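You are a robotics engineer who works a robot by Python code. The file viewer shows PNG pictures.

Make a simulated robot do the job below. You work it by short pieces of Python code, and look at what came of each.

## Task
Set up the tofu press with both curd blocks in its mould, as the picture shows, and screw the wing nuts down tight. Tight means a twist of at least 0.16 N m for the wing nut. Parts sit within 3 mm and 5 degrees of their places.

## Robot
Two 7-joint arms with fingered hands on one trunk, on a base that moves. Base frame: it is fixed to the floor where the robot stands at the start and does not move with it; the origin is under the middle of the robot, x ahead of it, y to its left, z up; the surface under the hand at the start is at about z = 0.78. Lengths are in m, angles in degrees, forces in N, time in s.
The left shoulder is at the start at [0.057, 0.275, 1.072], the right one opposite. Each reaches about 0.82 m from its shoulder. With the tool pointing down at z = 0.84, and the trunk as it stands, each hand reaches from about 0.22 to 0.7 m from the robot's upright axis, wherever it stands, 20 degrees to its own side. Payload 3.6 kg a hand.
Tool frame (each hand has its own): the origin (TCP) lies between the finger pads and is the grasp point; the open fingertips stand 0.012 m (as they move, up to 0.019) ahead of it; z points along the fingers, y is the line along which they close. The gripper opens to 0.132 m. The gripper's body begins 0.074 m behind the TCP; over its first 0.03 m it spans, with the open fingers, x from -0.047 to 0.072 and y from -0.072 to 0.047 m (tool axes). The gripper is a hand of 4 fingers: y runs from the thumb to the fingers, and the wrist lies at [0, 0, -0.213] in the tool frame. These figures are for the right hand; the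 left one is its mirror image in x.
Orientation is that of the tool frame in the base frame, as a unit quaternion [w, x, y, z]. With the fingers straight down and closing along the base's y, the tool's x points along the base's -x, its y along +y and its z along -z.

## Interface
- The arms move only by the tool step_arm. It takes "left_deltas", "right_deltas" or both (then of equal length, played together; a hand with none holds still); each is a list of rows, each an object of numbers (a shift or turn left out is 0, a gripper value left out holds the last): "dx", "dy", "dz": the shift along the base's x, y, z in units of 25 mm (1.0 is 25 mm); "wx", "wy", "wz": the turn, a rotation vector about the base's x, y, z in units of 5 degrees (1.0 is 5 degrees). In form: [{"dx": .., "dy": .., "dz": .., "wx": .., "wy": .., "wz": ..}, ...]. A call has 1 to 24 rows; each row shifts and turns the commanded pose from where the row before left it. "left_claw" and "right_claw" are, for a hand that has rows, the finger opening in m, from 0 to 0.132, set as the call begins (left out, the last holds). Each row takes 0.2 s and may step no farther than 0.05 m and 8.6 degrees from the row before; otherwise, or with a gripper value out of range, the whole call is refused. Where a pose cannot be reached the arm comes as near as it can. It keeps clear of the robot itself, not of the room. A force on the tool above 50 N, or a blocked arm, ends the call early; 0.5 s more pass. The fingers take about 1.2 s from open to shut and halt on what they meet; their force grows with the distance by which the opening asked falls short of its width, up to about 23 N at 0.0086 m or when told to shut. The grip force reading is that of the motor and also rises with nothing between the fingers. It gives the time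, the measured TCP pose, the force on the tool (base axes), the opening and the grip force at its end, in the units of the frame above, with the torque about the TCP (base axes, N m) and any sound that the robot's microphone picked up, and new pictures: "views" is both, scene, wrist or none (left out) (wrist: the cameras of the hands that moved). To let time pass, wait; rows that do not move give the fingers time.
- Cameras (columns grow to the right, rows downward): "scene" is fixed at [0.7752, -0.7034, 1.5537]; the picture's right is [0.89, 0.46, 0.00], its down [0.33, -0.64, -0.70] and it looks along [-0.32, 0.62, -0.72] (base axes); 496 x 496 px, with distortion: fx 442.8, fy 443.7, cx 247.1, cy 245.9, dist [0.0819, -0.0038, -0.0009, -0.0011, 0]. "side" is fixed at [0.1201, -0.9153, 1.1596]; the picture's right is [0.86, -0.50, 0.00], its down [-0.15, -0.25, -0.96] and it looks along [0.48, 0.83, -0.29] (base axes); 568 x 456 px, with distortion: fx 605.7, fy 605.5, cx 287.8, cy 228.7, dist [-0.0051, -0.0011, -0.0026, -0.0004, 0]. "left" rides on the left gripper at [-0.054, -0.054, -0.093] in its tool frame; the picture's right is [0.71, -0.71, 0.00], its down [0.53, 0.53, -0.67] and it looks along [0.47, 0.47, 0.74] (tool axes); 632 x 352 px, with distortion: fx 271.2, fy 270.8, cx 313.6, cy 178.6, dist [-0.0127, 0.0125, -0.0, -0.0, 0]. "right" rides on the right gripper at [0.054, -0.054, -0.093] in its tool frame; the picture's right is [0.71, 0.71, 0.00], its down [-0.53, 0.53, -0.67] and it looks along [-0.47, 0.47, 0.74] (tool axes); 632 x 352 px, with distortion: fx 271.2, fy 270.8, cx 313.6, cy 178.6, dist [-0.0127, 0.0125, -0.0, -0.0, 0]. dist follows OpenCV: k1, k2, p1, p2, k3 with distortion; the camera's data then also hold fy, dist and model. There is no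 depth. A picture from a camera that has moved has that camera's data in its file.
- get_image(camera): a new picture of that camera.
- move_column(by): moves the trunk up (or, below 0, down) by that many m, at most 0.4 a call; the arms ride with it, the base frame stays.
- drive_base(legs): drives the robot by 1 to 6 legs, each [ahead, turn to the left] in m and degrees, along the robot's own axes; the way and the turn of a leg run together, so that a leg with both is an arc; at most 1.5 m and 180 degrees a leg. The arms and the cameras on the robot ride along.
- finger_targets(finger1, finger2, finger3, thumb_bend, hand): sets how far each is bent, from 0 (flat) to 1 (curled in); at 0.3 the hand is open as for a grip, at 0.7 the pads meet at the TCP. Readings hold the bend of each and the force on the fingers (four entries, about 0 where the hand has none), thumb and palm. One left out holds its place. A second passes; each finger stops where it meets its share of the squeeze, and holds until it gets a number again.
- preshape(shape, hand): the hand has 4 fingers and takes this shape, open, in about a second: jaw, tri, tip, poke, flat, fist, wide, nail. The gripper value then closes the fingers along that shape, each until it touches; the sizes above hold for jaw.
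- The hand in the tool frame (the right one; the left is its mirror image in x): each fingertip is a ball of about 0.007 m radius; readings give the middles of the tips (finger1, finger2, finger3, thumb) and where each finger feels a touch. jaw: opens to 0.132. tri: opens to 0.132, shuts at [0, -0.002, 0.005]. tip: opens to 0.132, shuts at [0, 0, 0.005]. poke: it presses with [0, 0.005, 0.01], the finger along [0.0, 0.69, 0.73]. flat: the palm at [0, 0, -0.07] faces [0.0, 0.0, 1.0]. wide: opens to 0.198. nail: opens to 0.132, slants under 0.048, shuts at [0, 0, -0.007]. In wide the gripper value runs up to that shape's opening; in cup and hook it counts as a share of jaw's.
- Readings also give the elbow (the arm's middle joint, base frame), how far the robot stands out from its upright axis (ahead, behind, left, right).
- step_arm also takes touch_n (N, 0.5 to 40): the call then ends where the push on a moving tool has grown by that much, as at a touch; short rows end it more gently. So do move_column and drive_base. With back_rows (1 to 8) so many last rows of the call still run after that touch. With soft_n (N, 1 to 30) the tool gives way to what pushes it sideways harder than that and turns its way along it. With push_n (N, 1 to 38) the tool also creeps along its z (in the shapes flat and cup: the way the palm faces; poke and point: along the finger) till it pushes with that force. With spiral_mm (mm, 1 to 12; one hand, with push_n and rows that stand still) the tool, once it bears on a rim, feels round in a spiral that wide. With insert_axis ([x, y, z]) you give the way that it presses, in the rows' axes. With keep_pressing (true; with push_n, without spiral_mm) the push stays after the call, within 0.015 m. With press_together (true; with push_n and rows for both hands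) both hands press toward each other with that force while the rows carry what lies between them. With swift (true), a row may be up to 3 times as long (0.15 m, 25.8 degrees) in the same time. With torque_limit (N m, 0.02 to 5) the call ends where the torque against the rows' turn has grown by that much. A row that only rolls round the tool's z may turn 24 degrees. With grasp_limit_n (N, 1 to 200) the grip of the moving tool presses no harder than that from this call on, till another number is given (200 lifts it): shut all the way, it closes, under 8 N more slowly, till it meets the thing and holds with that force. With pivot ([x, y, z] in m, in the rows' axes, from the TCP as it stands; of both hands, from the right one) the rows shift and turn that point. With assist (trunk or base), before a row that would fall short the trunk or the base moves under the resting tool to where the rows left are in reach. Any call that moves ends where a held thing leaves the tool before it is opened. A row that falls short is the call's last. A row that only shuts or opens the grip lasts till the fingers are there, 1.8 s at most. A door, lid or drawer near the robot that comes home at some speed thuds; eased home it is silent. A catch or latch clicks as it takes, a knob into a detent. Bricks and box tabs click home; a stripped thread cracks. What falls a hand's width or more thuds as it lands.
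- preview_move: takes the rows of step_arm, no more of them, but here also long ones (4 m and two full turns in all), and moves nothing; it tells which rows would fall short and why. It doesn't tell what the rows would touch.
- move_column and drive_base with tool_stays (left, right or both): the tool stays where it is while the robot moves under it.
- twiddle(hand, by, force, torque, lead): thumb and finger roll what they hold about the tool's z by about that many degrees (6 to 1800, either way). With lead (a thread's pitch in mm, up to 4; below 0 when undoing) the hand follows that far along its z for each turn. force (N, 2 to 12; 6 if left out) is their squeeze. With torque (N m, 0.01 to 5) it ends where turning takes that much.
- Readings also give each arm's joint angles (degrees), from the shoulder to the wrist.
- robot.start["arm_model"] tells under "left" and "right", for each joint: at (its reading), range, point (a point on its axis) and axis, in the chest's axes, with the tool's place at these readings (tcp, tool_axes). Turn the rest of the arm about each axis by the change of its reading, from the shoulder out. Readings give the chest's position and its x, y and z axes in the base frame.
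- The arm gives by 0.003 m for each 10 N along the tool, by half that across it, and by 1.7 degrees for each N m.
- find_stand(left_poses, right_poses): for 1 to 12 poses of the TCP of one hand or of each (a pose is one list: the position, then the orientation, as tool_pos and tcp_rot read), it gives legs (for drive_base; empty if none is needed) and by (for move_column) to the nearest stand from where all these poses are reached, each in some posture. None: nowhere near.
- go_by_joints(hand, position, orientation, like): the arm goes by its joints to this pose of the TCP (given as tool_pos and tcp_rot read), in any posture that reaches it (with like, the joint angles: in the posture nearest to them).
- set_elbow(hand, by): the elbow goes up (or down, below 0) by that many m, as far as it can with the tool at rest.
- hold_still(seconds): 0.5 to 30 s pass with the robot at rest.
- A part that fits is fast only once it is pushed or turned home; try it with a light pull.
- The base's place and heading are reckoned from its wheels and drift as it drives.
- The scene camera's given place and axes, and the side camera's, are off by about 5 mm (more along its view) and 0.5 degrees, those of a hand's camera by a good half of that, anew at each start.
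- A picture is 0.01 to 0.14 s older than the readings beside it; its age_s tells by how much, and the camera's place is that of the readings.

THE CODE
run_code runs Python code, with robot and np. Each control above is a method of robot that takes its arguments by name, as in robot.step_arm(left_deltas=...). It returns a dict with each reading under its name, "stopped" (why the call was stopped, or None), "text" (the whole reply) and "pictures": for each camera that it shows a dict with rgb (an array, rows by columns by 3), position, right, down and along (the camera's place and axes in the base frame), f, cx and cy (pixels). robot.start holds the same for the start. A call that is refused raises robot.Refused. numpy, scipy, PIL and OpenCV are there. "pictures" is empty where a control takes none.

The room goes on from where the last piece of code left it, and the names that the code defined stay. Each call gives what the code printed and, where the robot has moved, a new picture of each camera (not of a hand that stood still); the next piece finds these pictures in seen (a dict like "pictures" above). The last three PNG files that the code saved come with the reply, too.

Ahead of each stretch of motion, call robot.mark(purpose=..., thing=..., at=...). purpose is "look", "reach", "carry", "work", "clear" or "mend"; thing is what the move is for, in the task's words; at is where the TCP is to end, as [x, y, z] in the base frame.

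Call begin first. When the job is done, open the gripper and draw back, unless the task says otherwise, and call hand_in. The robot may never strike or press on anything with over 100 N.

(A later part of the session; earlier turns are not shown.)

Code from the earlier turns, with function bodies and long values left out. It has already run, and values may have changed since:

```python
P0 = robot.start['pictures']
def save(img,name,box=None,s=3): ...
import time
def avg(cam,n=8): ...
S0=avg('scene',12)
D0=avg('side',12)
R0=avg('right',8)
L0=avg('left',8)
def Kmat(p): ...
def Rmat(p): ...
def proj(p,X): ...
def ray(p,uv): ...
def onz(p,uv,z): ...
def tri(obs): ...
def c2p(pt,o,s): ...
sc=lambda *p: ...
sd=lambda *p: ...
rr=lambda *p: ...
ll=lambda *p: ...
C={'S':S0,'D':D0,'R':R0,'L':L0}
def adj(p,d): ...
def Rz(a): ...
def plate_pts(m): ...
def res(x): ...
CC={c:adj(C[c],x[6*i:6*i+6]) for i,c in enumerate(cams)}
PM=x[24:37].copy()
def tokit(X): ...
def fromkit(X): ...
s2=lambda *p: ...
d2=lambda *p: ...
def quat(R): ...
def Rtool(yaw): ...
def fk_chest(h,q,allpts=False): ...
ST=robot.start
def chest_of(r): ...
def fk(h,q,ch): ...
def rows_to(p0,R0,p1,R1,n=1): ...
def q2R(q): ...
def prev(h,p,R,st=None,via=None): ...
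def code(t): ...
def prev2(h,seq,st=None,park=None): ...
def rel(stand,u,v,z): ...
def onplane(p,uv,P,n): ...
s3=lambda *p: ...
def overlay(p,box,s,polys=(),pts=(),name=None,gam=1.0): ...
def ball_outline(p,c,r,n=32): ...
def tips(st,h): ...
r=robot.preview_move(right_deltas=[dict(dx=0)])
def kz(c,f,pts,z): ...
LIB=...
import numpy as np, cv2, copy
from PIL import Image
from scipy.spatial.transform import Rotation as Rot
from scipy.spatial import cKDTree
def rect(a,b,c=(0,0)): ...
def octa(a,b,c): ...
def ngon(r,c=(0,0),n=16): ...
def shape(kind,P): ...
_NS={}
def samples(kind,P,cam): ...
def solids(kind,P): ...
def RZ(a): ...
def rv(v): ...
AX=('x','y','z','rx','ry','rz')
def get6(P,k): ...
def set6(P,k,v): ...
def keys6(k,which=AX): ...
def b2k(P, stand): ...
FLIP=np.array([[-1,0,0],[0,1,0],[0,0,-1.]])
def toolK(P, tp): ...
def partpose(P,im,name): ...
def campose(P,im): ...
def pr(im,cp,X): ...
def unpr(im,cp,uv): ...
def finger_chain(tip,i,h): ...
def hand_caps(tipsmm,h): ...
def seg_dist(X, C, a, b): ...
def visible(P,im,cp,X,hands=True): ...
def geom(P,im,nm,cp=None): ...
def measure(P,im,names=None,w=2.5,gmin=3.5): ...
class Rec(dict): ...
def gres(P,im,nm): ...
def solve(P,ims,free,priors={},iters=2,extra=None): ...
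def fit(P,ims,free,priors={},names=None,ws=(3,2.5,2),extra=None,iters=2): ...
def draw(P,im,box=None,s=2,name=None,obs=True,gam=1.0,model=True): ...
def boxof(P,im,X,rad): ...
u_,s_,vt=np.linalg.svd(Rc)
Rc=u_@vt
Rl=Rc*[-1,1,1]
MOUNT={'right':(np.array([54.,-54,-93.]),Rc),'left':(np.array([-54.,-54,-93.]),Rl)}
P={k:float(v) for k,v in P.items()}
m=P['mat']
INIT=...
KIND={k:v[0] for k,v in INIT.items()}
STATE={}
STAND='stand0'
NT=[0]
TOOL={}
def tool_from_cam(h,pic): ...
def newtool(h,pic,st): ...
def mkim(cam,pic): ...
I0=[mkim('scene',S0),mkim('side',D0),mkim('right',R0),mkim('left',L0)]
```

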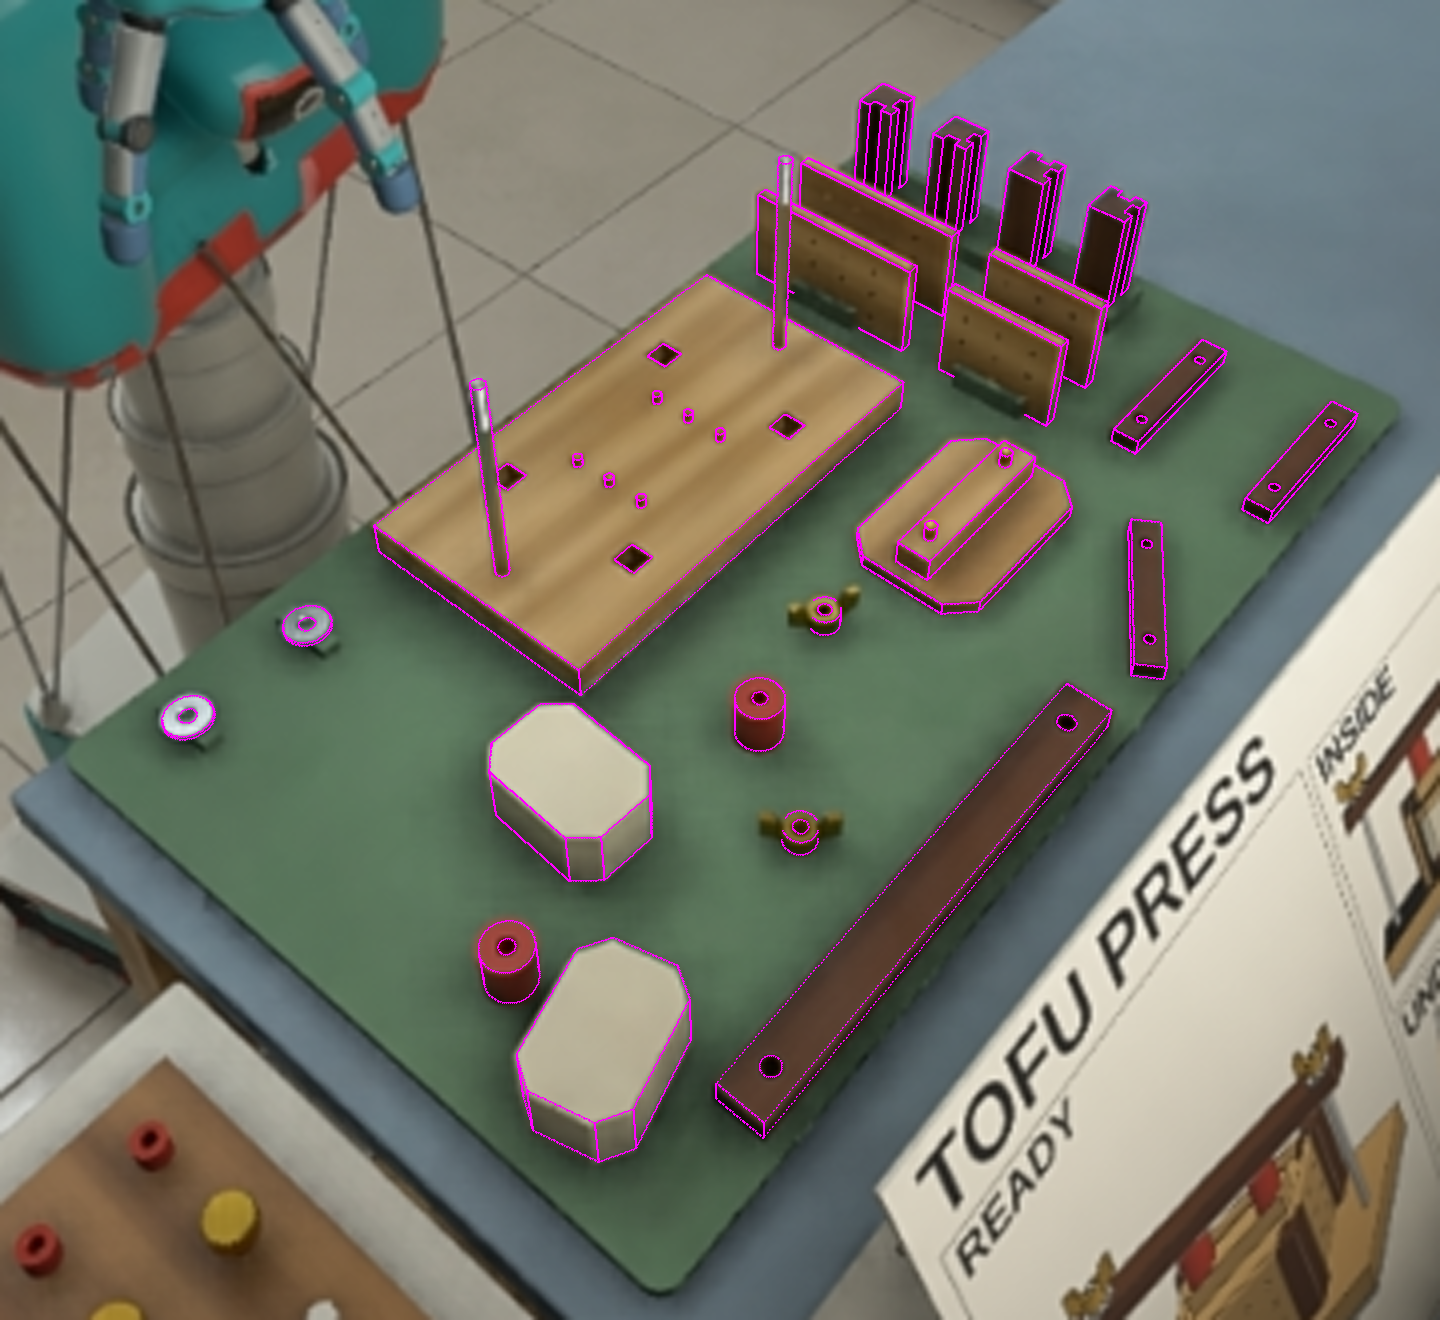

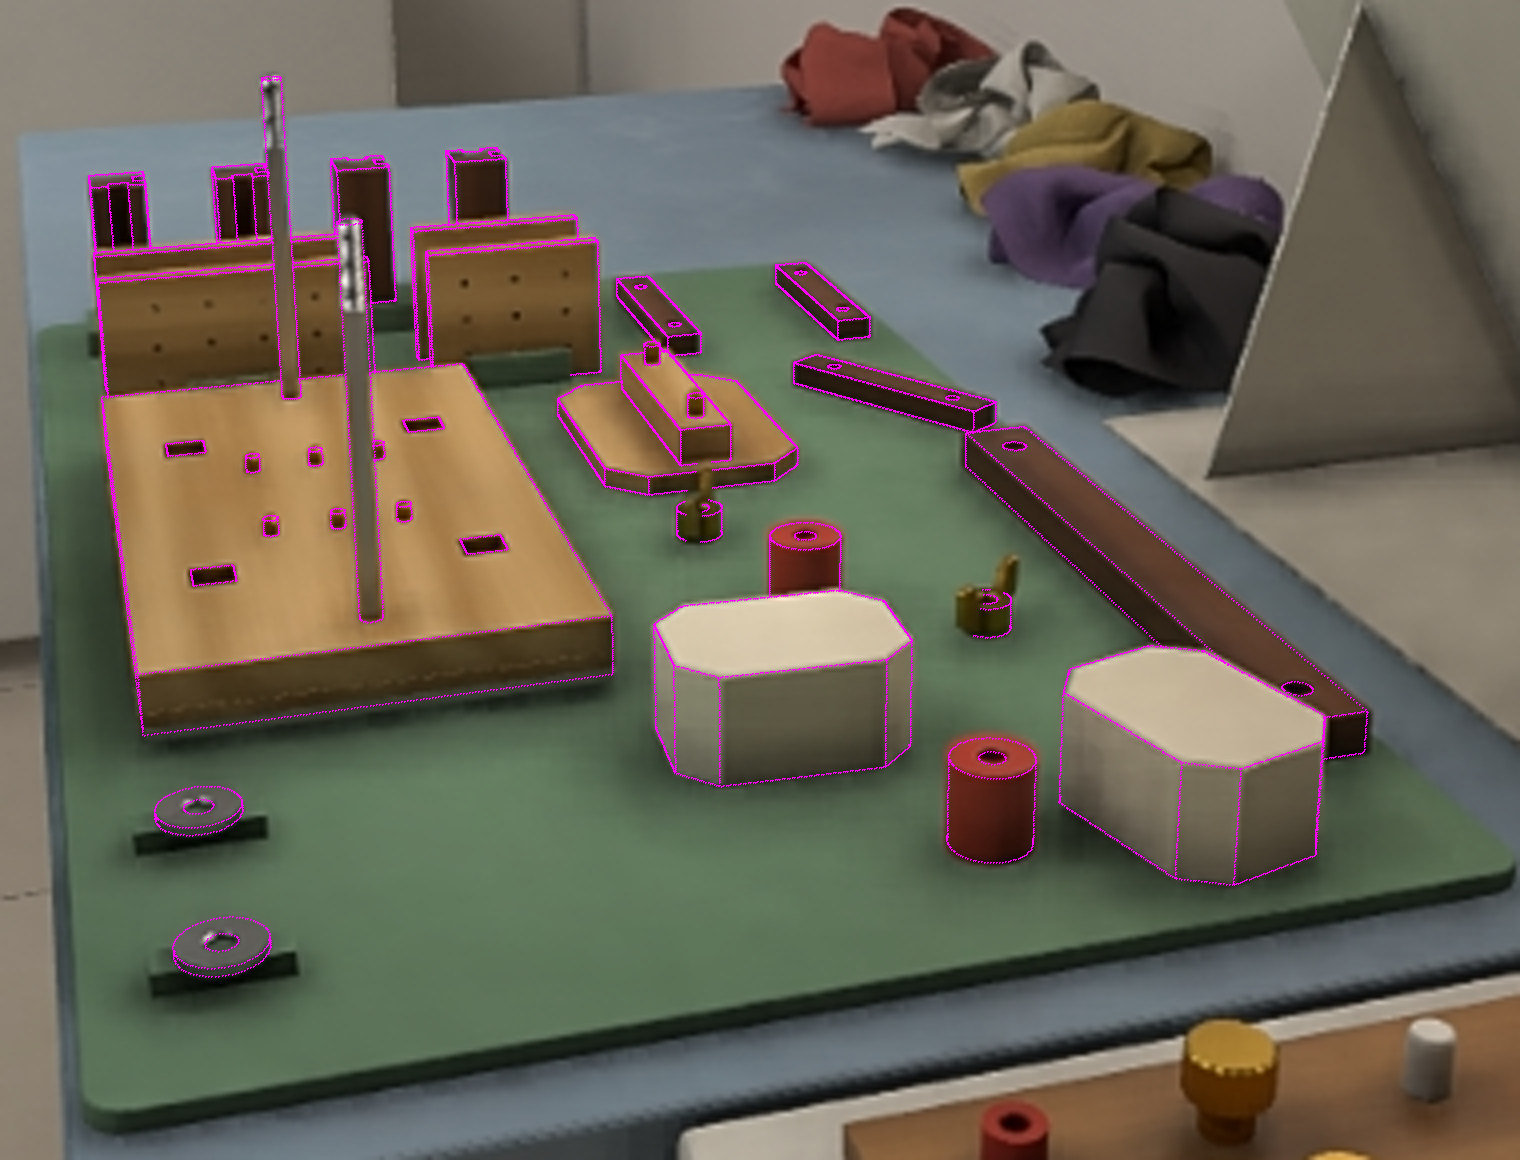

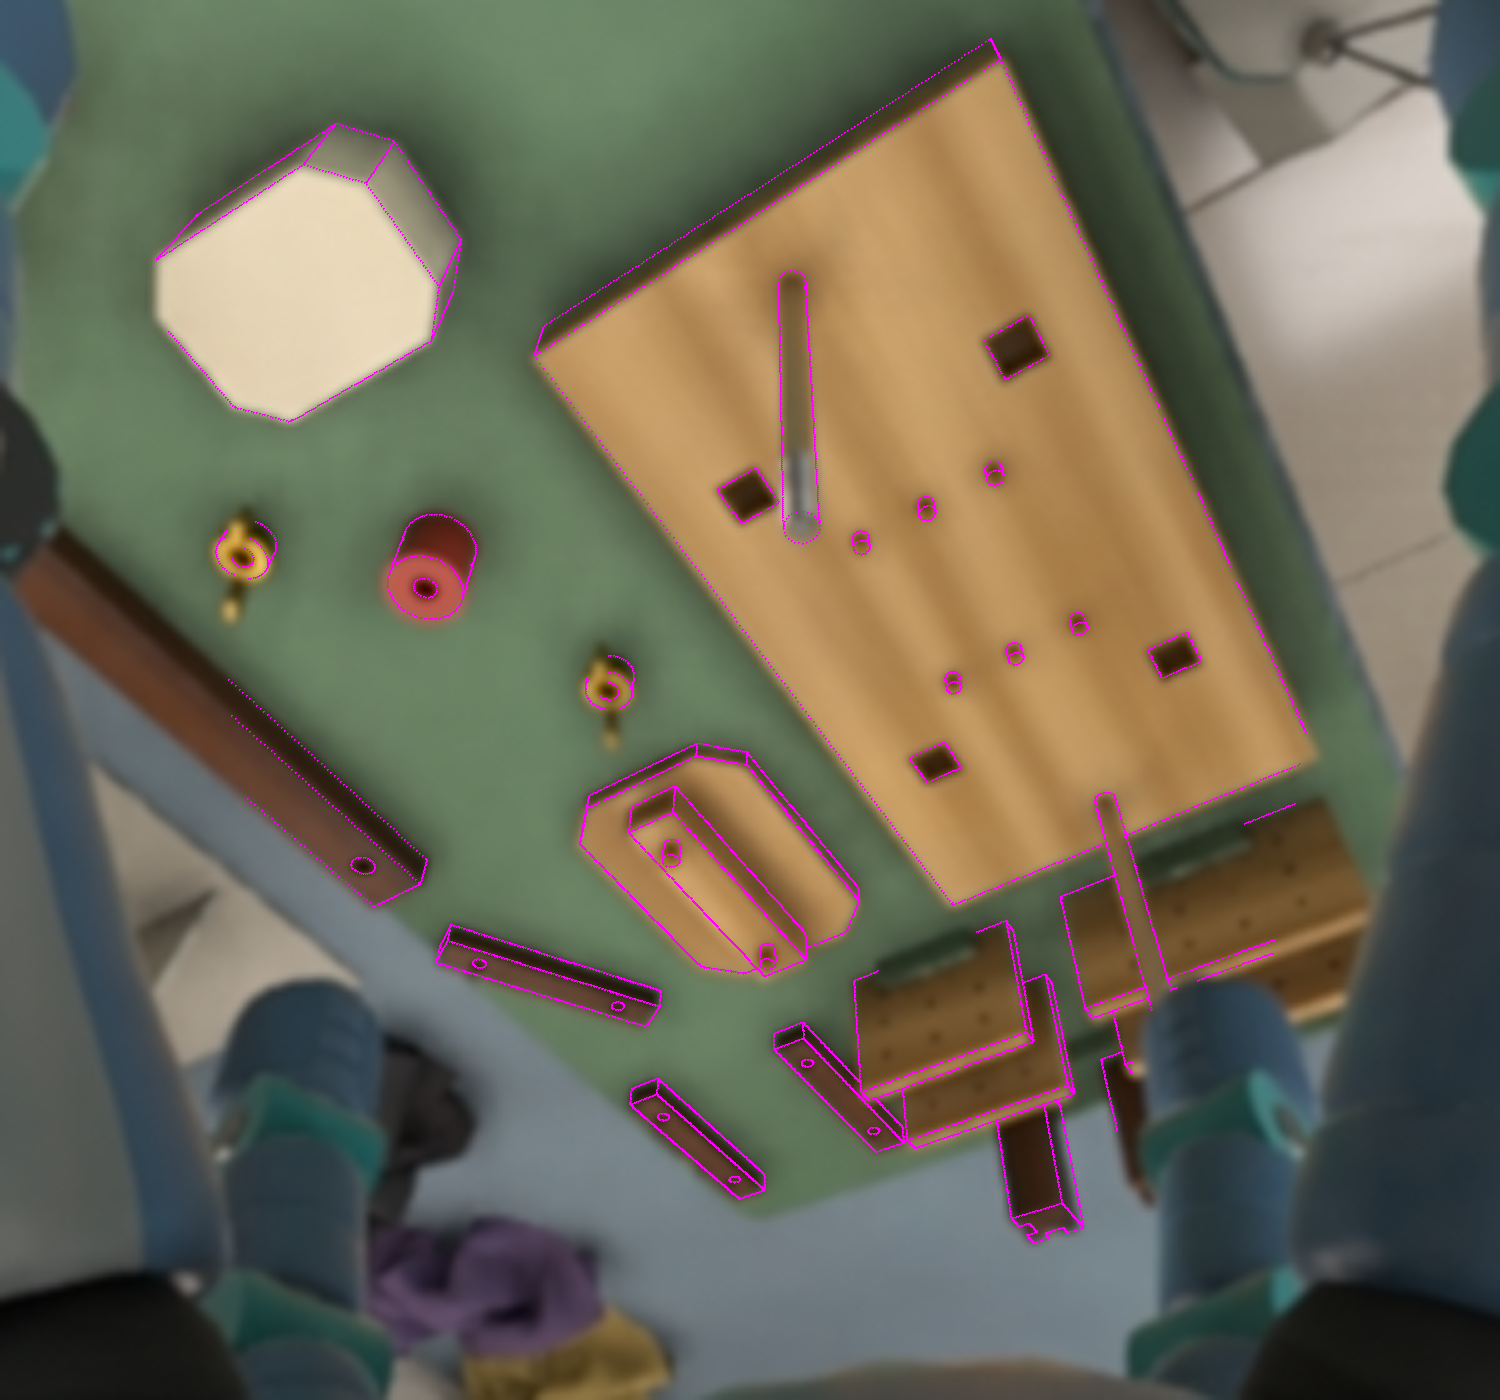

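```python
DIMS=[k for k in P if '.' not in k and k!='mat']
P['pl_t']=19.
DIM0={k:P[k] for k in DIMS}
LOOSE=[k for k in INIT if k not in('plate','racks')]
def base_priors():
    pri={k:(DIM0[k],1.5 if DIM0[k]<30 else 3) for k in DIMS}
    for c in ('scene','side','left','right'):
        sp,sr=(4,.4) if c in('scene','side') else (1.6,.22)
        for a in AX: pri['cam_%s.%s'%(c,a)]=(0,sp if len(a)==1 else sr)
    for k in P:
        if k.startswith('tool'): pri[k]=(0,0.35 if k[-2]=='.' else 0.05)
    return pri
ONMAT=[k for k in LOOSE if not k.startswith(('post','wash'))]
EXTRA=[lambda P:np.array([(P[k+'0.z']-P['mat'])/0.05 for k in ONMAT]),
       lambda P:np.array([(P['post%d0.z'%i]-P['post10.z'])/0.05 for i in (2,3,4)]+[(P['wash10.z']-P['wash20.z'])/.05,(P['post10.z']-P['mat']-14)/1.5])]
def free0():
    fr=DIMS+['mat','plate0.z','stand0.x','stand0.y','stand0.rz']
    for c in ('scene','side','left','right'): fr+=keys6('cam_'+c)
    for k in LOOSE: fr+=keys6(k+'0',('x','y','z')+(() if KIND[k] in('red','wash','nut') else ('rz',)))
    return fr
t=time.time()
sd_,med,n=fit(P,I0,free0()+keys6('tool1')+keys6('tool2'),base_priors(),extra=EXTRA)
print(time.time()-t,med,n)
def report(sd_):
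    print({k:round(P[k],2) for k in DIMS+['mat','plate0.z','stand0.x','stand0.y','stand0.rz']})
    print({k:round(sd_[k],2) for k in ['mat','stand0.x','stand0.y','stand0.rz','sb'] if k in sd_})
    for c in ('scene','side','left','right'): print(c,get6(P,'cam_'+c).round(2))
report(sd_)
for k in LOOSE: print(k,get6(P,k+'0').round(2))
draw(P,I0[3],(140,0,440,160),5,'a.png');
```

```text
31.407150983810425 0.16903308835751563 3982
{'pl_a': np.float64(79.81), 'pl_b': np.float64(144.41), 'pl_t': np.float64(19.64), 'sk': np.float64(7.82), 'sa': np.float64(48.82), 'sb': np.float64(68.59), 'da': np.float64(24.75), 'db': np.float64(34.71), 'dr': np.float64(2.53), 'dh': np.float64(6.0), 'st': np.float64(121.39), 'st_r': np.float64(3.76), 'st_h': np.float64(139.91), 'po_a': np.float64(12.74), 'po_g': np.float64(4.22), 'po_d': np.float64(4.84), 'po_h': np.float64(68.89), 'wl': np.float64(60.2), 'ws': np.float64(40.19), 'wt': np.float64(3.66), 'wh': np.float64(65.86), 'sl_a': np.float64(8.99), 'sl_b': np.float64(52.46), 'sl_h': np.float64(11.44), 'sl_r': np.float64(3.0), 'cu_a': np.float64(39.48), 'cu_b': np.float64(28.48), 'cu_c': np.float64(12.68), 'cu_h': np.float64(38.5), 'fo_a': np.float64(42.57), 'fo_b': np.float64(62.67), 'fo_c': np.float64(15.78), 'fo_t': np.float64(9.35), 'fo_ra': np.float64(11.65), 'fo_rb': np.float64(53.7), 'fo_rh': np.float64(16.06), 'fo_p': np.float64(37.37), 'fo_pr': np.float64(3.38), 'fo_ph': np.float64(9.0), 're_r': np.float64(13.63), 're_i': np.float64(4.06), 're_h': np.float64(29.19), 'ba_a': np.float64(14.73), 'ba_b': np.float64(144.36), 'ba_h': np.float64(15.23), 'ba_r': np.float64(4.56), 'wa_r': np.float64(12.79), 'wa_i': np.float64(4.39), 'wa_h': np.float64(-0.08), 'nu_r': np.float64(9.02), 'nu_i': np.float64(3.96), 'nu_h': np.float64(11.21),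 'mat': np.float64(790.21), 'plate0.z': np.float64(817.63), 'stand0.x': np.float64(416.75), 'stand0.y': np.float64(-70.25), 'stand0.rz': np.float64(-13.59)}
{'mat': np.float64(1.19), 'stand0.x': np.float64(1.16), 'stand0.y': np.float64(1.22), 'stand0.rz': np.float64(0.12), 'sb': np.float64(0.22)}
scene [ 5.64 -1.68  4.28  0.   -0.08 -0.27]
side [-0.8   2.7   0.04  0.12  0.03 -0.25]
left [ 2.25 -1.2   0.57  0.2  -0.23 -0.22]
right [-1.47  1.04  0.14 -0.3   0.02 -0.1 ]
post1 [-60.94 310.27 803.78   0.     0.    -0.23]
post2 [ -1.7  310.63 803.78   0.     0.     1.37]
post3 [ 58.42 310.56 803.78   0.     0.    90.54]
post4 [118.13 310.35 803.78   0.     0.    91.55]
wL1 [-16.28 195.76 790.2    0.     0.    -0.09]
wL2 [-15.95 240.63 790.21   0.     0.     0.13]
wS1 [113.57 196.06 790.21   0.     0.    -0.  ]
wS2 [113.27 240.45 790.21   0.     0.     0.11]
slA [198.06 260.01 790.2    0.     0.    -0.02]
slB [287.85 259.99 790.22   0.     0.    -0.11]
slC [272.23 109.42 790.21   0.     0.    32.04]
curdA [ 123.88 -197.13  790.23    0.      0.     -2.72]
curdB [ 228.52 -284.5   790.23    0.      0.    -75.91]
foll [163.39  91.07 790.2    0.     0.     0.05]
red1 [163.64 -97.71 790.2    0.     0.     0.  ]
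red2 [ 163.82 -280.66  790.19    0.      0.      0.  ]
bar [ 288.44 -120.04  790.2     0.      0.      0.09]
wash1 [ -65.22 -207.61  800.7     0.      0.      0.  ]
wash2 [ -65.33 -287.39  800.69    0.      0.      0.  ]
nut1 [144.63 -18.02 790.21   0.     0.    68.  ]
nut2 [ 221.23 -135.08  790.2     0.      0.     42.  ]
at 0 s; pictures: a.png
```

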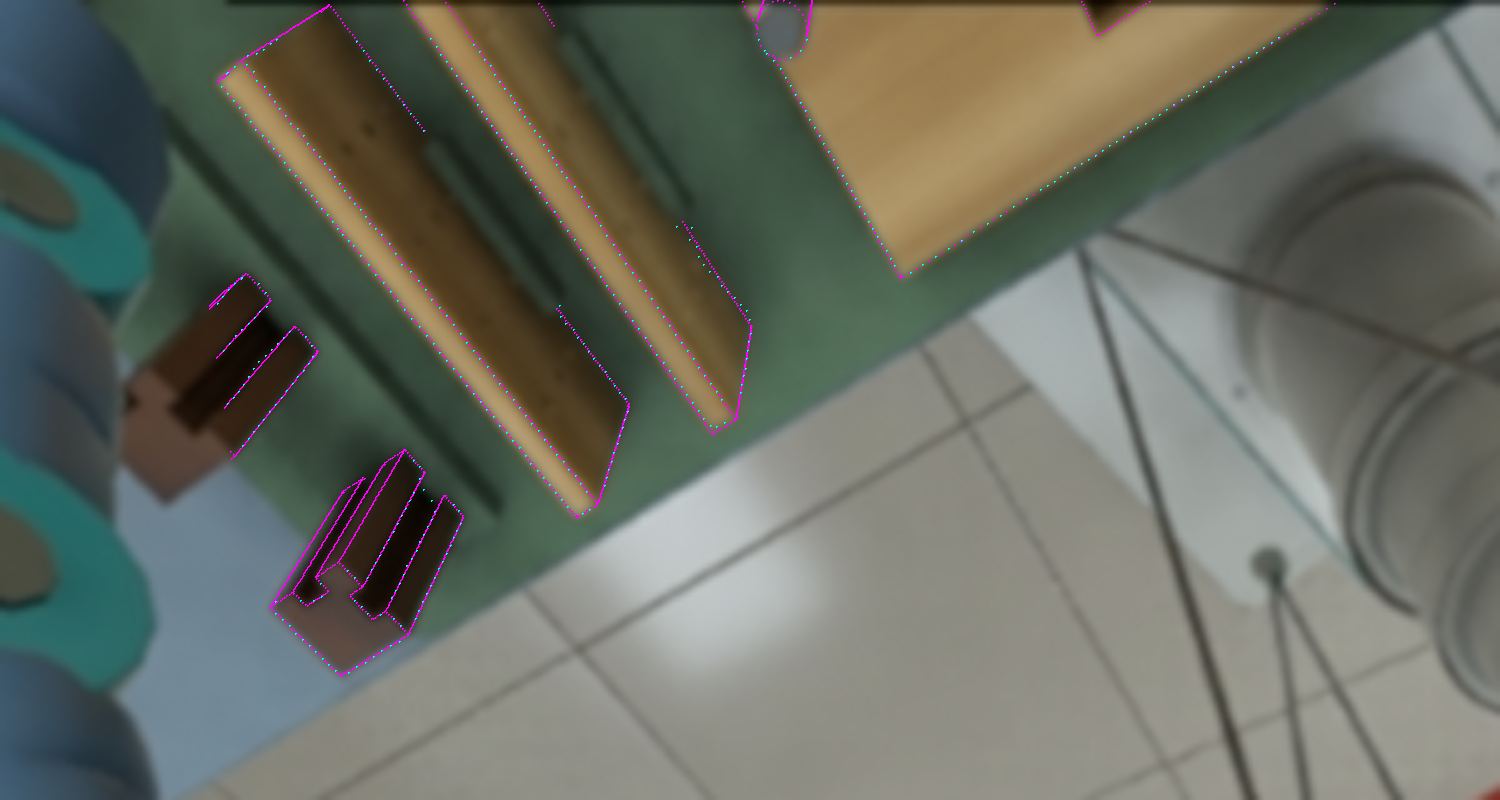

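```python
P['wa_h']=2.5; P['wash10.z']=P['wash20.z']=798.2
LIB2=r'''
def avg(cam,n=4):
    ims=[]
    for i in range(n):
        p=robot.get_image(camera=cam)['pictures'][cam]; ims.append(p['rgb'].astype(np.float32))
    p=dict(p); p['f32']=np.mean(ims,0); return p
def call(m,**kw):
    global ST
    r=getattr(robot,m)(**kw); LOG.append((m,{k:v for k,v in kw.items() if 'deltas' not in k},{k:v for k,v in r.items() if k!='pictures'}))
    ST={**ST,**r}; return r
def upd(h,n=1):
    pic=avg(h,n); newtool(h,pic,ST); return pic
def snap(*cams,n=3):
    pics={c:(upd(c,n) if c in MOUNT else avg(c,2)) for c in sorted(cams,key=lambda c:c not in MOUNT)}
    out=[mkim(c,pics[c]) for c in cams]; IMS.extend(out); return out
def cur(h): return toolK(P,TOOL[h])
def yawof(A): U=A@FLIP; return float(np.degrees(np.arctan2(U[1,0],U[0,0])))
def tiltof(A): return np.degrees(np.array([A[1,2],-A[0,2]]))   # rotation about kit x,y that leans the tool
def AT(yaw): return RZ(yaw)@FLIP
def k2b(X): R,c=b2k(P,STAND); return ((np.array(X,float)@R+c)/1000).round(4).tolist()
def info(h):
    T,A=cur(h); R,c=b2k(P,STAND); tp=TOOL[h]
    print(h,'t=%.1f'%ST['clock'],'stop:',ST['stopped'],'| K',T.round(1),'yaw %.2f'%yawof(A),'tilt',tiltof(A).round(2),'read-cam',((tp['rp']-tp['p'])*1000).round(1),'| F',(R@ST[h+'_wrist_force']).round(1),'M',(R@ST[h+'_wrist_torque']).round(2),'w',ST[h+'_gripper_width'],'grip',ST[h+'_grip_force'],ST[h+'_finger forces'])
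    print('   tips',tp['tips'].round(1).tolist(),'q',ST[h+'_joint angles'])
    ex={k:v for k,v in LOG[-1][2].items() if k not in START_KEYS}
    if ex: print('   ',ex)
def smooth(pts,rad):
    pts=[np.array(p,float) for p in pts]; out=[pts[0]]
    for i in range(1,len(pts)-1):
        a,b,c=pts[i-1:i+2]; la,lc=np.linalg.norm(b-a),np.linalg.norm(c-b)
        r=rad[i-1] if hasattr(rad,'__len__') else rad
        ra=min(r,la*(.5 if i>1 else .95)); rc=min(r,lc*(.5 if i<len(pts)-2 else .95))
        s=b+(a-b)/la*ra; e=b+(c-b)/lc*rc
        for t in np.linspace(0,1,15): out.append((1-t)**2*s+2*t*(1-t)*b+t*t*e)
    out.append(pts[-1]); return np.array(out)
def plan(h,way,yaw=None,rad=40,v=32,v0=10,v1=8,acc=9,turn=(0,1),A1=None,start=None,nmin=1,dyaw=None):
    T0,A0=start or cur(h); pts=smooth([T0]+list(way),rad); s=np.r_[0,np.cumsum(np.linalg.norm(np.diff(pts,axis=0),axis=1))]; L=max(s[-1],1e-6)
    y0=yawof(A0)
    if A1 is None: A1=AT(y0 if yaw is None else yaw)
    y1=yawof(A1); dy=(y1-y0+180)%360-180 if dyaw is None else dyaw+((y1-y0-dyaw+180)%360-180)
    res=Rot.from_matrix(A1@(RZ(dy)@A0).T).as_rotvec()
    ss=np.linspace(0,L,400); vel=np.minimum(v,np.minimum(np.sqrt(v0**2+2*acc*ss),np.sqrt(v1**2+2*acc*(L-ss))))
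    if abs(dy)>1: 
        lim=8.0*(turn[1]-turn[0])*L/(abs(dy)+np.degrees(np.linalg.norm(res))); m=(ss>=turn[0]*L-1e-9)&(ss<=turn[1]*L+1e-9); vel[m]=np.minimum(vel[m],lim)
    tt=np.r_[0,np.cumsum(np.diff(ss)/vel[1:])]; n=max(nmin,int(np.ceil(tt[-1]))); si=np.interp(np.arange(n+1)/n*tt[-1],tt,ss)
    out=[]
    for x in si:
        f=np.clip((x/L-turn[0])/(turn[1]-turn[0]),0,1)
        out.append((np.array([np.interp(x,s,pts[:,k]) for k in range(3)]),Rot.from_rotvec(res*f).as_matrix()@RZ(dy*f)@A0))
    return out
def torows(path):
    R,c=b2k(P,STAND); rows=[]
    for (a,A),(b,B) in zip(path[:-1],path[1:]):
        d=(b-a)@R/25; w=np.degrees(Rot.from_matrix(B@A.T).as_rotvec())@R/5
        rows.append(dict(dx=float(d[0]),dy=float(d[1]),dz=float(d[2]),wx=float(w[0]),wy=float(w[1]),wz=float(w[2])))
    return rows
def jawtips(h,w,w13=None):
    sx=1 if h=='right' else -1; out=[]
    for i,e in enumerate([[sx,0],[0,1],[-sx,0],[0,-1]]):
        r=(w if (i%2 or w13 is None) else w13)/2+7; out.append([e[0]*r,e[1]*r,np.interp(r,ZR[0],ZR[1])])
    return np.array(out)
def clear(h,path,tipsmm=None,skip=(),top=5):
    tp=TOOL[h]; tipsmm=tp['tips'] if tipsmm is None else tipsmm; S=[];tag=[]
    for k,(a,b,r) in enumerate(hand_caps(tipsmm,h)):
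        for t in np.linspace(0,1,8): S.append(np.r_[a+(b-a)*t,r]); tag.append('f%d'%(k//3+1))
    for z in (-82,-100,-130,-160):
        for q in ngon(36,n=12): S.append([q[0],q[1],z,11]); tag.append('palm')
    for q in list(ngon(18,n=6))+[(0,0)]: S.append([q[0],q[1],-81,11]); tag.append('palm')
    for t in (1,.8,.6): S.append(np.r_[MOUNT[h][0][:2]*t,-94-(1-t)*40,21 if t==1 else 12]); tag.append('cam')
    im=dict(state=STATE,tool=TOOL); held=[n for n,r in STATE.items() if r[1]==h]; T0,A0=cur(h)
    for n in held:
        t,R=partpose(P,im,n); X=samples(KIND[n],P,np.array([500.,0,0]))[0][::3]
        if KIND[n]=='post': X=np.vstack([X,np.c_[rect(7.3,7.3),[-14]*4]])
        for x in (X@R.T+t-T0)@A0: S.append(np.r_[x,0]); tag.append(n)
    S=np.array(S,float); dense=[]
    for (a,A),(b,B) in zip(path[:-1],path[1:]):
        for t in (0,.25,.5,.75): dense.append((a+(b-a)*t,A if t<.5 else B))
    dense.append(path[-1]); W=np.array([S[:,:3]@A.T+T for T,A in dense]); out=[]
    for n,ref in STATE.items():
        if ref[1]==h or n in skip: continue
        t,R=partpose(P,im,n); Wl=(W-t)@R; best=(1e9,)
        for si,(N,b) in enumerate(solids(KIND[n],P)):
            D=Wl@N.T-b; dxy=D[...,:-2].max(-1); dz=D[...,-2:].max(-1)
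            d=np.where((dxy>0)&(dz>0),np.hypot(dxy,dz),np.maximum(dxy,dz))-S[:,3]; i,j=np.unravel_index(d.argmin(),d.shape)
            if d[i,j]<best[0]: best=(round(float(d[i,j]),1),n+str(si if si else ''),tag[j],'row %.1f'%(i/4))
        out.append(best)
    d=W[...,2]-S[:,3]-P['mat']; out.append((round(float(d.min()),1),'mat'))
    print('  rows',len(path)-1,'clearance:',sorted(out)[:top])
def pv(h,path): 
    rows=torows(path)
    if len(rows)>24: rows=torows(path[::2]+([path[-1]] if len(path)%2==0 else []))
    print('  preview:',robot.preview_move(**{h+'_deltas':rows})['text'].split('\n')[0])
def go(h,path,claw=None,n=1,show=True,**kw):
    rows=torows(path) if not isinstance(path[0],dict) else path
    k=int(np.ceil(len(rows)/24)); m=int(np.ceil(len(rows)/k))
    for i in range(k):
        a={h+'_deltas':rows[i*m:(i+1)*m],**kw}
        if claw is not None and i==0: a[h+'_claw']=claw/1000
        r=call('step_arm',**a)
        if r['stopped']: break
    upd(h,n)
    if show: info(h)
    return r
def mark(purpose,thing,X): robot.mark(purpose=purpose,thing=thing,at=k2b(X))
STILL=dict(dx=0.)
def pose(name): return partpose(P,dict(state=STATE,tool=TOOL),name)
'''
open('lib2.py','w').write(LIB2); exec(LIB2)
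LOG=[]; IMS=list(I0); START_KEYS=set(robot.start.keys()); ZR=[[7,20,35,50,73],[5,10,12,11,5.4]]
p1=get6(P,'post10')
path=plan('left',[[p1[0],p1[1]-8,985],[p1[0],p1[1],915]],yaw=0,rad=70,turn=(0,.8))
clear('left',path,jawtips('left',44)); pv('left',path)
mark('reach','corner post',[p1[0],p1[1],864])
go('left',path,claw=44)
ia=snap('left','scene','side')
draw(P,ia[0],None,2,'a.png')
draw(P,ia[1],boxof(P,ia[1],[-40,300,880],110),10,'b.png');
```

```text
rows 11 clearance: [(27.9, 'post2', 'f1', 'row 11.0'), (28.6, 'post1', 'f3', 'row 11.0'), (52.4, 'wL2', 'f4', 'row 11.0'), (74.4, 'post3', 'f1', 'row 11.0'), (85.8, 'wL1', 'f4', 'row 11.0')]
  preview: every row is in reach
left t=3.3 stop: None | K [-61.6 311.5 918. ] yaw -0.06 tilt [ 0.07 -0.01] read-cam [ 1.   0.6 -0.6] | F [-0.2 -0.3  0.2] M [-0.04  0.01 -0.01] w 0.0437 grip 0.0 [0.0, 0.1, 0.1, 0.1, 0.0, 0.0]
   tips [[-27.5, 0.0, 5.0], [0.7, 28.5, 4.9], [27.5, 0.4, 4.9], [-0.2, -28.6, 4.8]] q [88.8, 68.9, -69.2, 113.3, -78.8, 91.2, -39.7]
    {"left joints allow a turn about the tool's z of": [130.0, -210.0]}
at 3 s; pictures: scene, left, side, a.png, b.png
```

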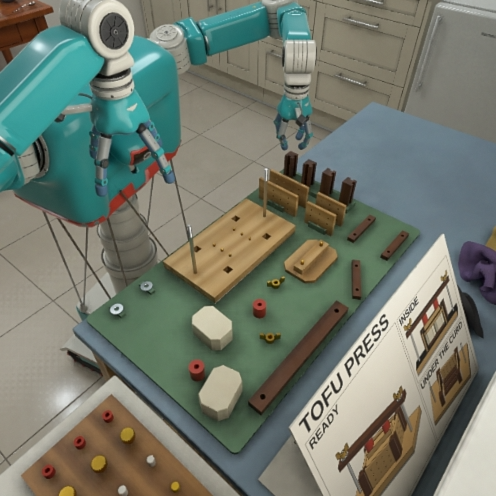

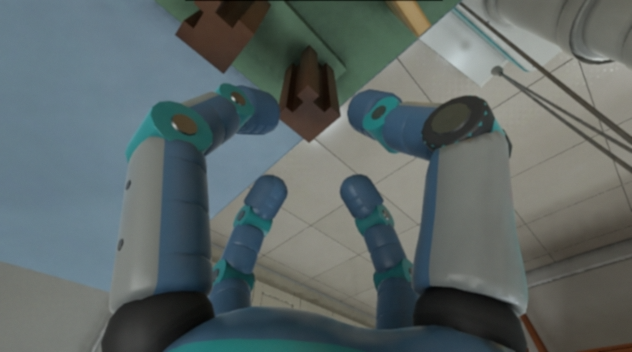

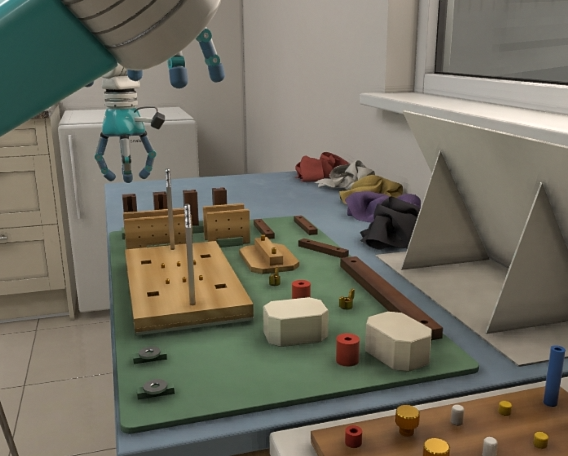

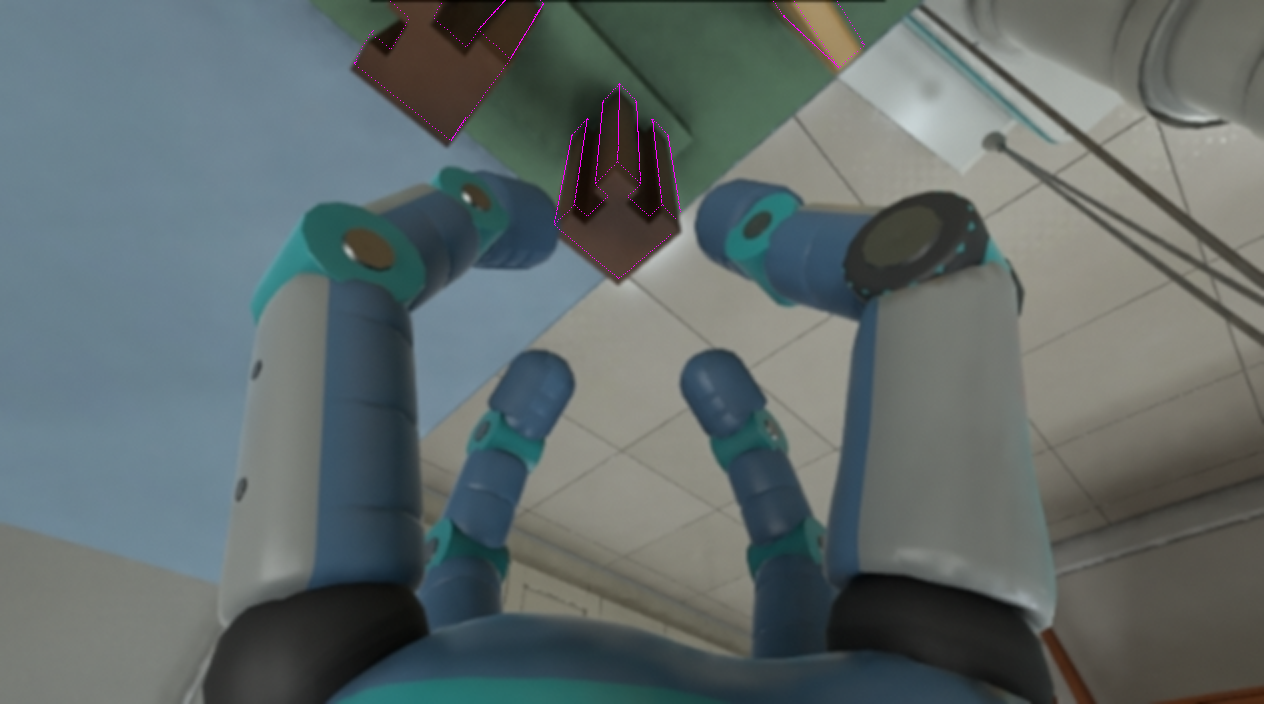

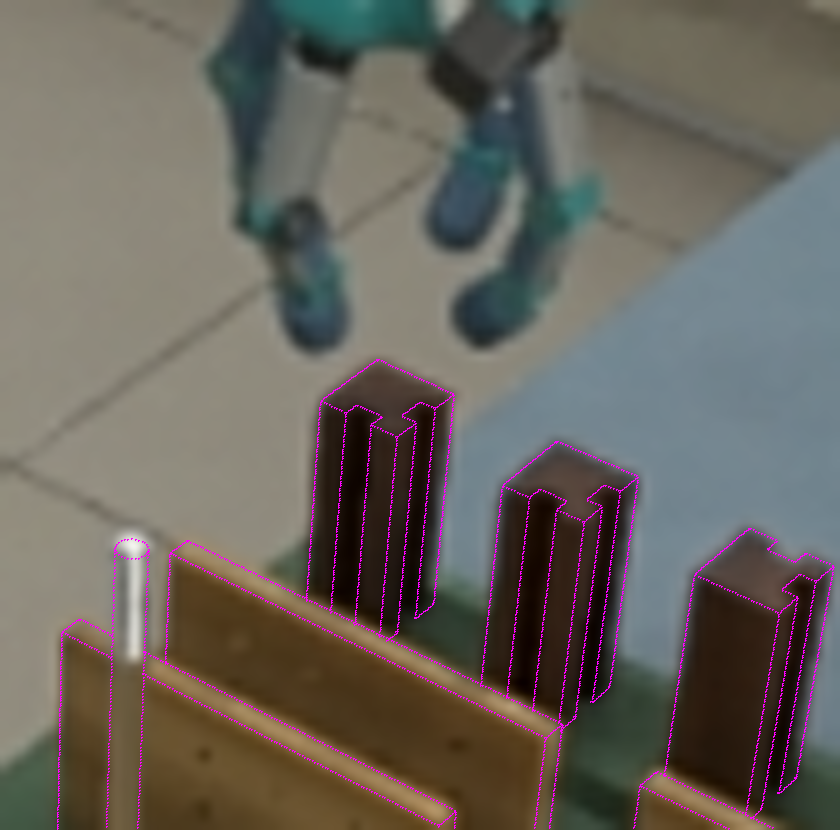

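```python
ZR=[[7,73],[5,5.3]]
GI=list(I0)+[ia[0]]
def gfit(newims=(),morefree=(),pri2={},extra=()):
    pri=base_priors(); pri['wa_h']=(2.5,.05); pri.update(pri2)
    tk=set(im['tool'][im['cam']]['key'] for im in GI if im['cam'] in MOUNT)
    fr=free0()+[k for t in tk for k in keys6(t)]+list(GFREE)+list(morefree)
    for w in (3,2.2):
        for im in newims: measure(P,im,None,w*(1 if im['cam'] in ('scene','side') else 1.5))
        out=solve(P,GI,fr,{**GPRI,**pri},1 if w==3 else 2,EXTRA+list(extra))
    return out
GFREE=[]; GPRI={}
def report(sd_):
    print(' '.join('%s=%.2f'%(k,P[k]) for k in DIMS+['mat','plate0.z']+[k for k in P if k.startswith('stand')]))
    print('sd',' '.join('%s=%.2f'%(k,sd_[k]) for k in ['mat','sb']+[k for k in P if k.startswith('stand')] if k in sd_))
    for c in ('scene','side','left','right'): print(c,get6(P,'cam_'+c).round(2))
for im in I0: measure(P,im,None,2*(1 if im['cam'] in ('scene','side') else 1.5))
t=time.time(); sd_,med,n=gfit([ia[0]]); print(time.time()-t,med,n); report(sd_)
print(get6(P,'post10'),get6(P,ia[0]['tool']['left']['key'])); info('left')
ch=chest_of(ST); print(ch[0],fk('left',ST['left_joint angles'],ch)[0],TOOL['left']['p'],ST['left_tool_pos'])
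print(robot.preview_move(left_deltas=[STILL])['text'])
draw(P,ia[0],(160,0,440,200),5,'a.png');
```

```text
14.014957904815674 0.1803303681865192 4243
pl_a=79.83 pl_b=144.59 pl_t=19.60 sk=7.83 sa=48.86 sb=68.65 da=24.77 db=34.71 dr=2.53 dh=6.00 st=121.44 st_r=3.74 st_h=139.52 po_a=12.78 po_g=4.37 po_d=4.74 po_h=68.82 wl=60.18 ws=40.10 wt=3.40 wh=66.20 sl_a=9.01 sl_b=52.48 sl_h=11.46 sl_r=3.00 cu_a=39.50 cu_b=28.49 cu_c=12.68 cu_h=38.54 fo_a=42.62 fo_b=62.75 fo_c=15.82 fo_t=9.37 fo_ra=11.67 fo_rb=53.76 fo_rh=16.06 fo_p=37.59 fo_pr=3.38 fo_ph=9.00 re_r=13.64 re_i=4.04 re_h=29.21 ba_a=14.75 ba_b=144.44 ba_h=15.23 ba_r=4.56 wa_r=12.86 wa_i=4.34 wa_h=2.50 nu_r=9.00 nu_i=3.93 nu_h=11.23 mat=790.65 plate0.z=818.07 stand0.x=417.30 stand0.y=-69.20 stand0.rz=-13.57
sd mat=1.05 sb=0.20 stand0.x=1.04 stand0.y=1.02 stand0.rz=0.10
scene [ 6.45 -1.19  5.07 -0.01 -0.08 -0.24]
side [-0.13  3.08  0.66  0.12  0.05 -0.24]
left [ 1.42 -1.38  1.47  0.38 -0.14 -0.14]
right [-1.86  1.68 -0.49 -0.28  0.   -0.08]
[-61.0595 310.5889 804.3465   0.       0.       0.1   ] [ 0.1566 -0.2796 -0.3686 -0.0062 -0.001   0.0004]
left t=3.3 stop: None | K [-61.7 310.1 917.6] yaw -0.08 tilt [ 0.06 -0.01] read-cam [ 1.   0.6 -0.6] | F [-0.2 -0.3  0.2] M [-0.04  0.01 -0.01] w 0.0437 grip 0.0 [0.0, 0.1, 0.1, 0.1, 0.0, 0.0]
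   tips [[-27.5, 0.0, 5.0], [0.7, 28.5, 4.9], [27.5, 0.4, 4.9], [-0.2, -28.6, 4.8]] q [88.8, 68.9, -69.2, 113.3, -78.8, 91.2, -39.7]
    {"left joints allow a turn about the tool's z of": [130.0, -210.0]}
[0.017  0.0006 1.0484] [0.4292 0.2475 0.9201] [0.43  0.247 0.918] [0.431, 0.2476, 0.9174]
every row is in reach
left fingertips at the last pose, as now bent (base frame): [[0.457, 0.24, 0.913], [0.436, 0.274, 0.912], [0.403, 0.253, 0.912], [0.423, 0.218, 0.913]]
at 3 s; pictures: scene, side, a.png
```

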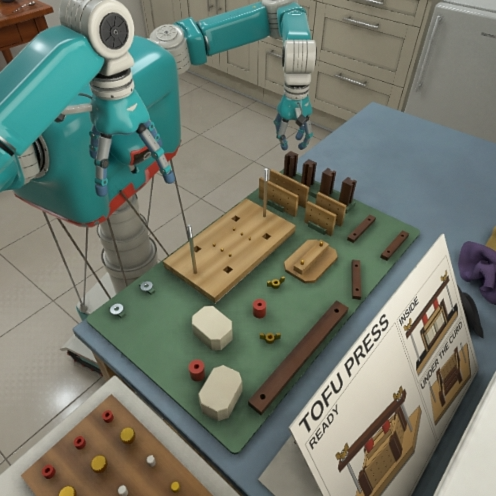

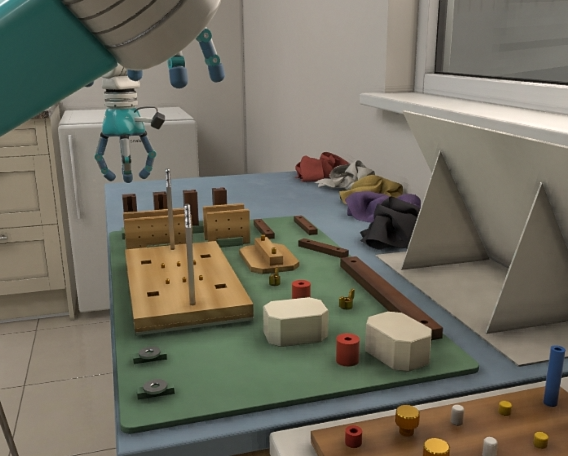

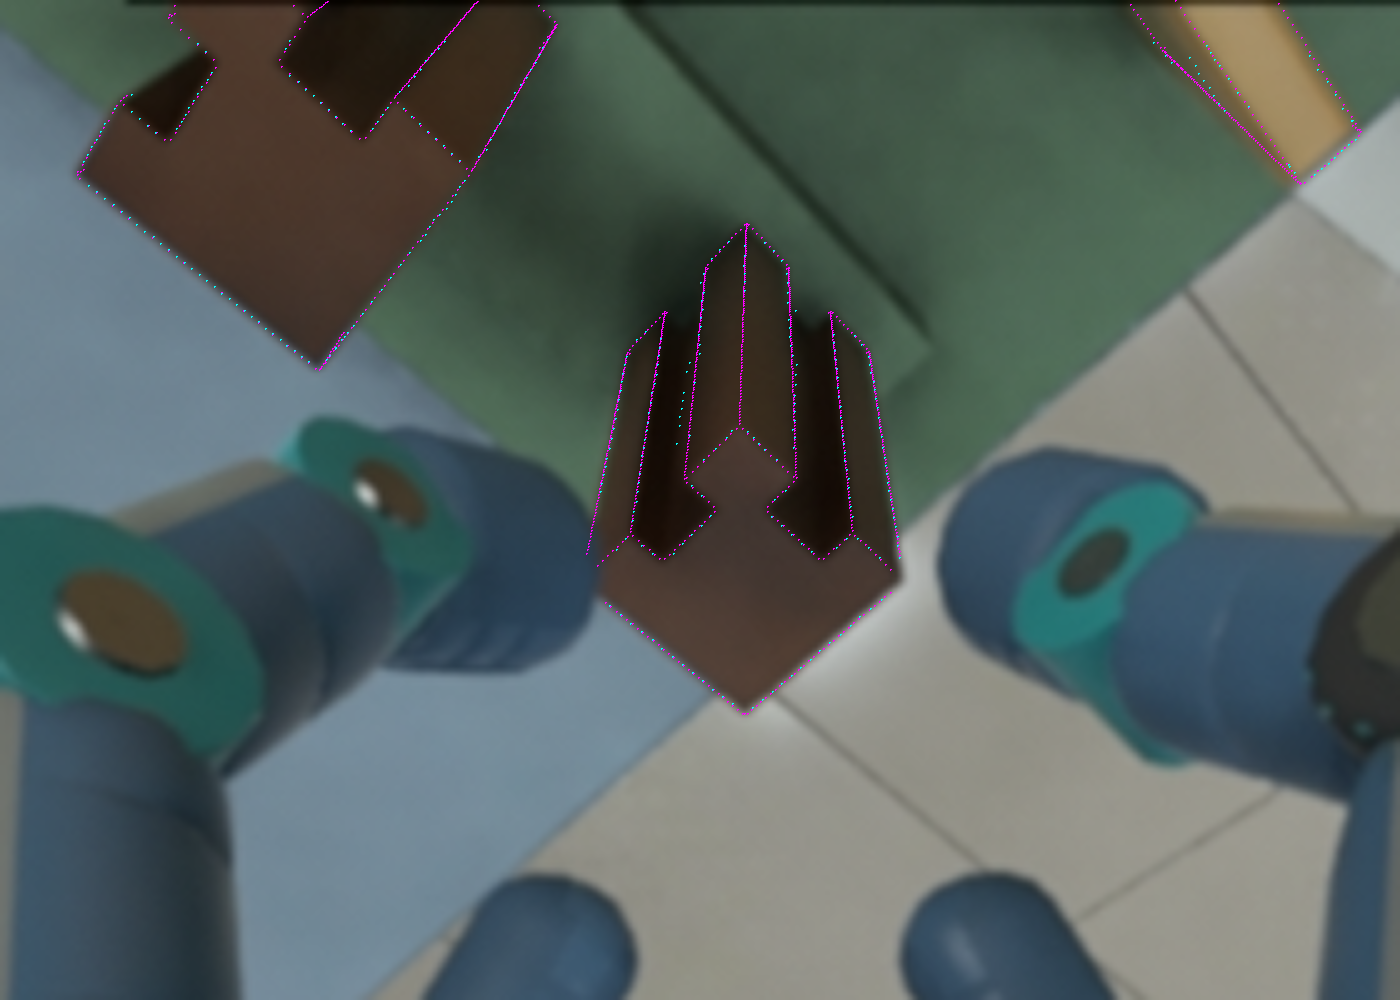

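```python
p1=get6(P,'post10')
path=plan('left',[[p1[0]-.3,p1[1]+.3,858]],yaw=0,v=20,v1=6)
clear('left',path)
go('left',path)
go('left',[STILL],claw=0)
ib=snap('left')
draw(P,ib[0],None,2,'a.png');
```

```text
rows 4 clearance: [(-3.9, 'post2', 'f1', 'row 4.0'), (7.1, 'post1', 'f1', 'row 2.5'), (17.4, 'wL2', 'f4', 'row 4.0'), (41.8, 'racks', 'f1', 'row 4.0'), (55.3, 'mat')]
left t=4.5 stop: None | K [-61.  310.3 857.1] yaw -0.14 tilt [-0.1   0.07] read-cam [-1.5  0.7 -0.4] | F [ 0.1 -0.2  0. ] M [ 0.02  0.01 -0.03] w 0.0437 grip 0.0 [0.2, 0.0, 0.0, 0.0, 0.0, 0.0]
   tips [[-27.5, 0.0, 5.0], [0.7, 28.5, 4.9], [27.5, 0.4, 4.9], [-0.2, -28.6, 4.8]] q [84.2, 67.7, -73.7, 114.8, -85.1, 84.8, -38.8]
    {"left joints allow a turn about the tool's z of": [130.0, -210.0]}
left t=6.1 stop: None | K [-61.4 310.8 857.1] yaw -0.13 tilt [0.01 0.16] read-cam [ 0.6  1.  -0.3] | F [-0.5  0.7  0.4] M [0.01 0.08 0.  ] w 0.0201 grip 23.1 [24.3, 22.9, 20.5, 0.1, 19.8, 0.0]
   tips [[-12.0, 0.1, 3.3], [-0.6, 15.7, 5.2], [16.9, -0.1, 5.2], [0.2, -13.6, 3.3]] q [84.2, 67.7, -73.7, 114.8, -85.1, 84.9, -38.8]
    {'left_mean force': [-0.08, -0.04, 0.13], 'left_touch': [[-0.0103, 0.0009, 0.0035], [0.0001, 0.0117, 0.0052], [0.0122, 0.0002, 0.0049], [0.001, -0.0115, 0.0042]], 'right_mean force': [0.11, 0.04, -0.03], "left joints allow a turn about the tool's z of": [130.0, -210.0]}
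at 6 s; pictures: scene, left, side, a.png
```

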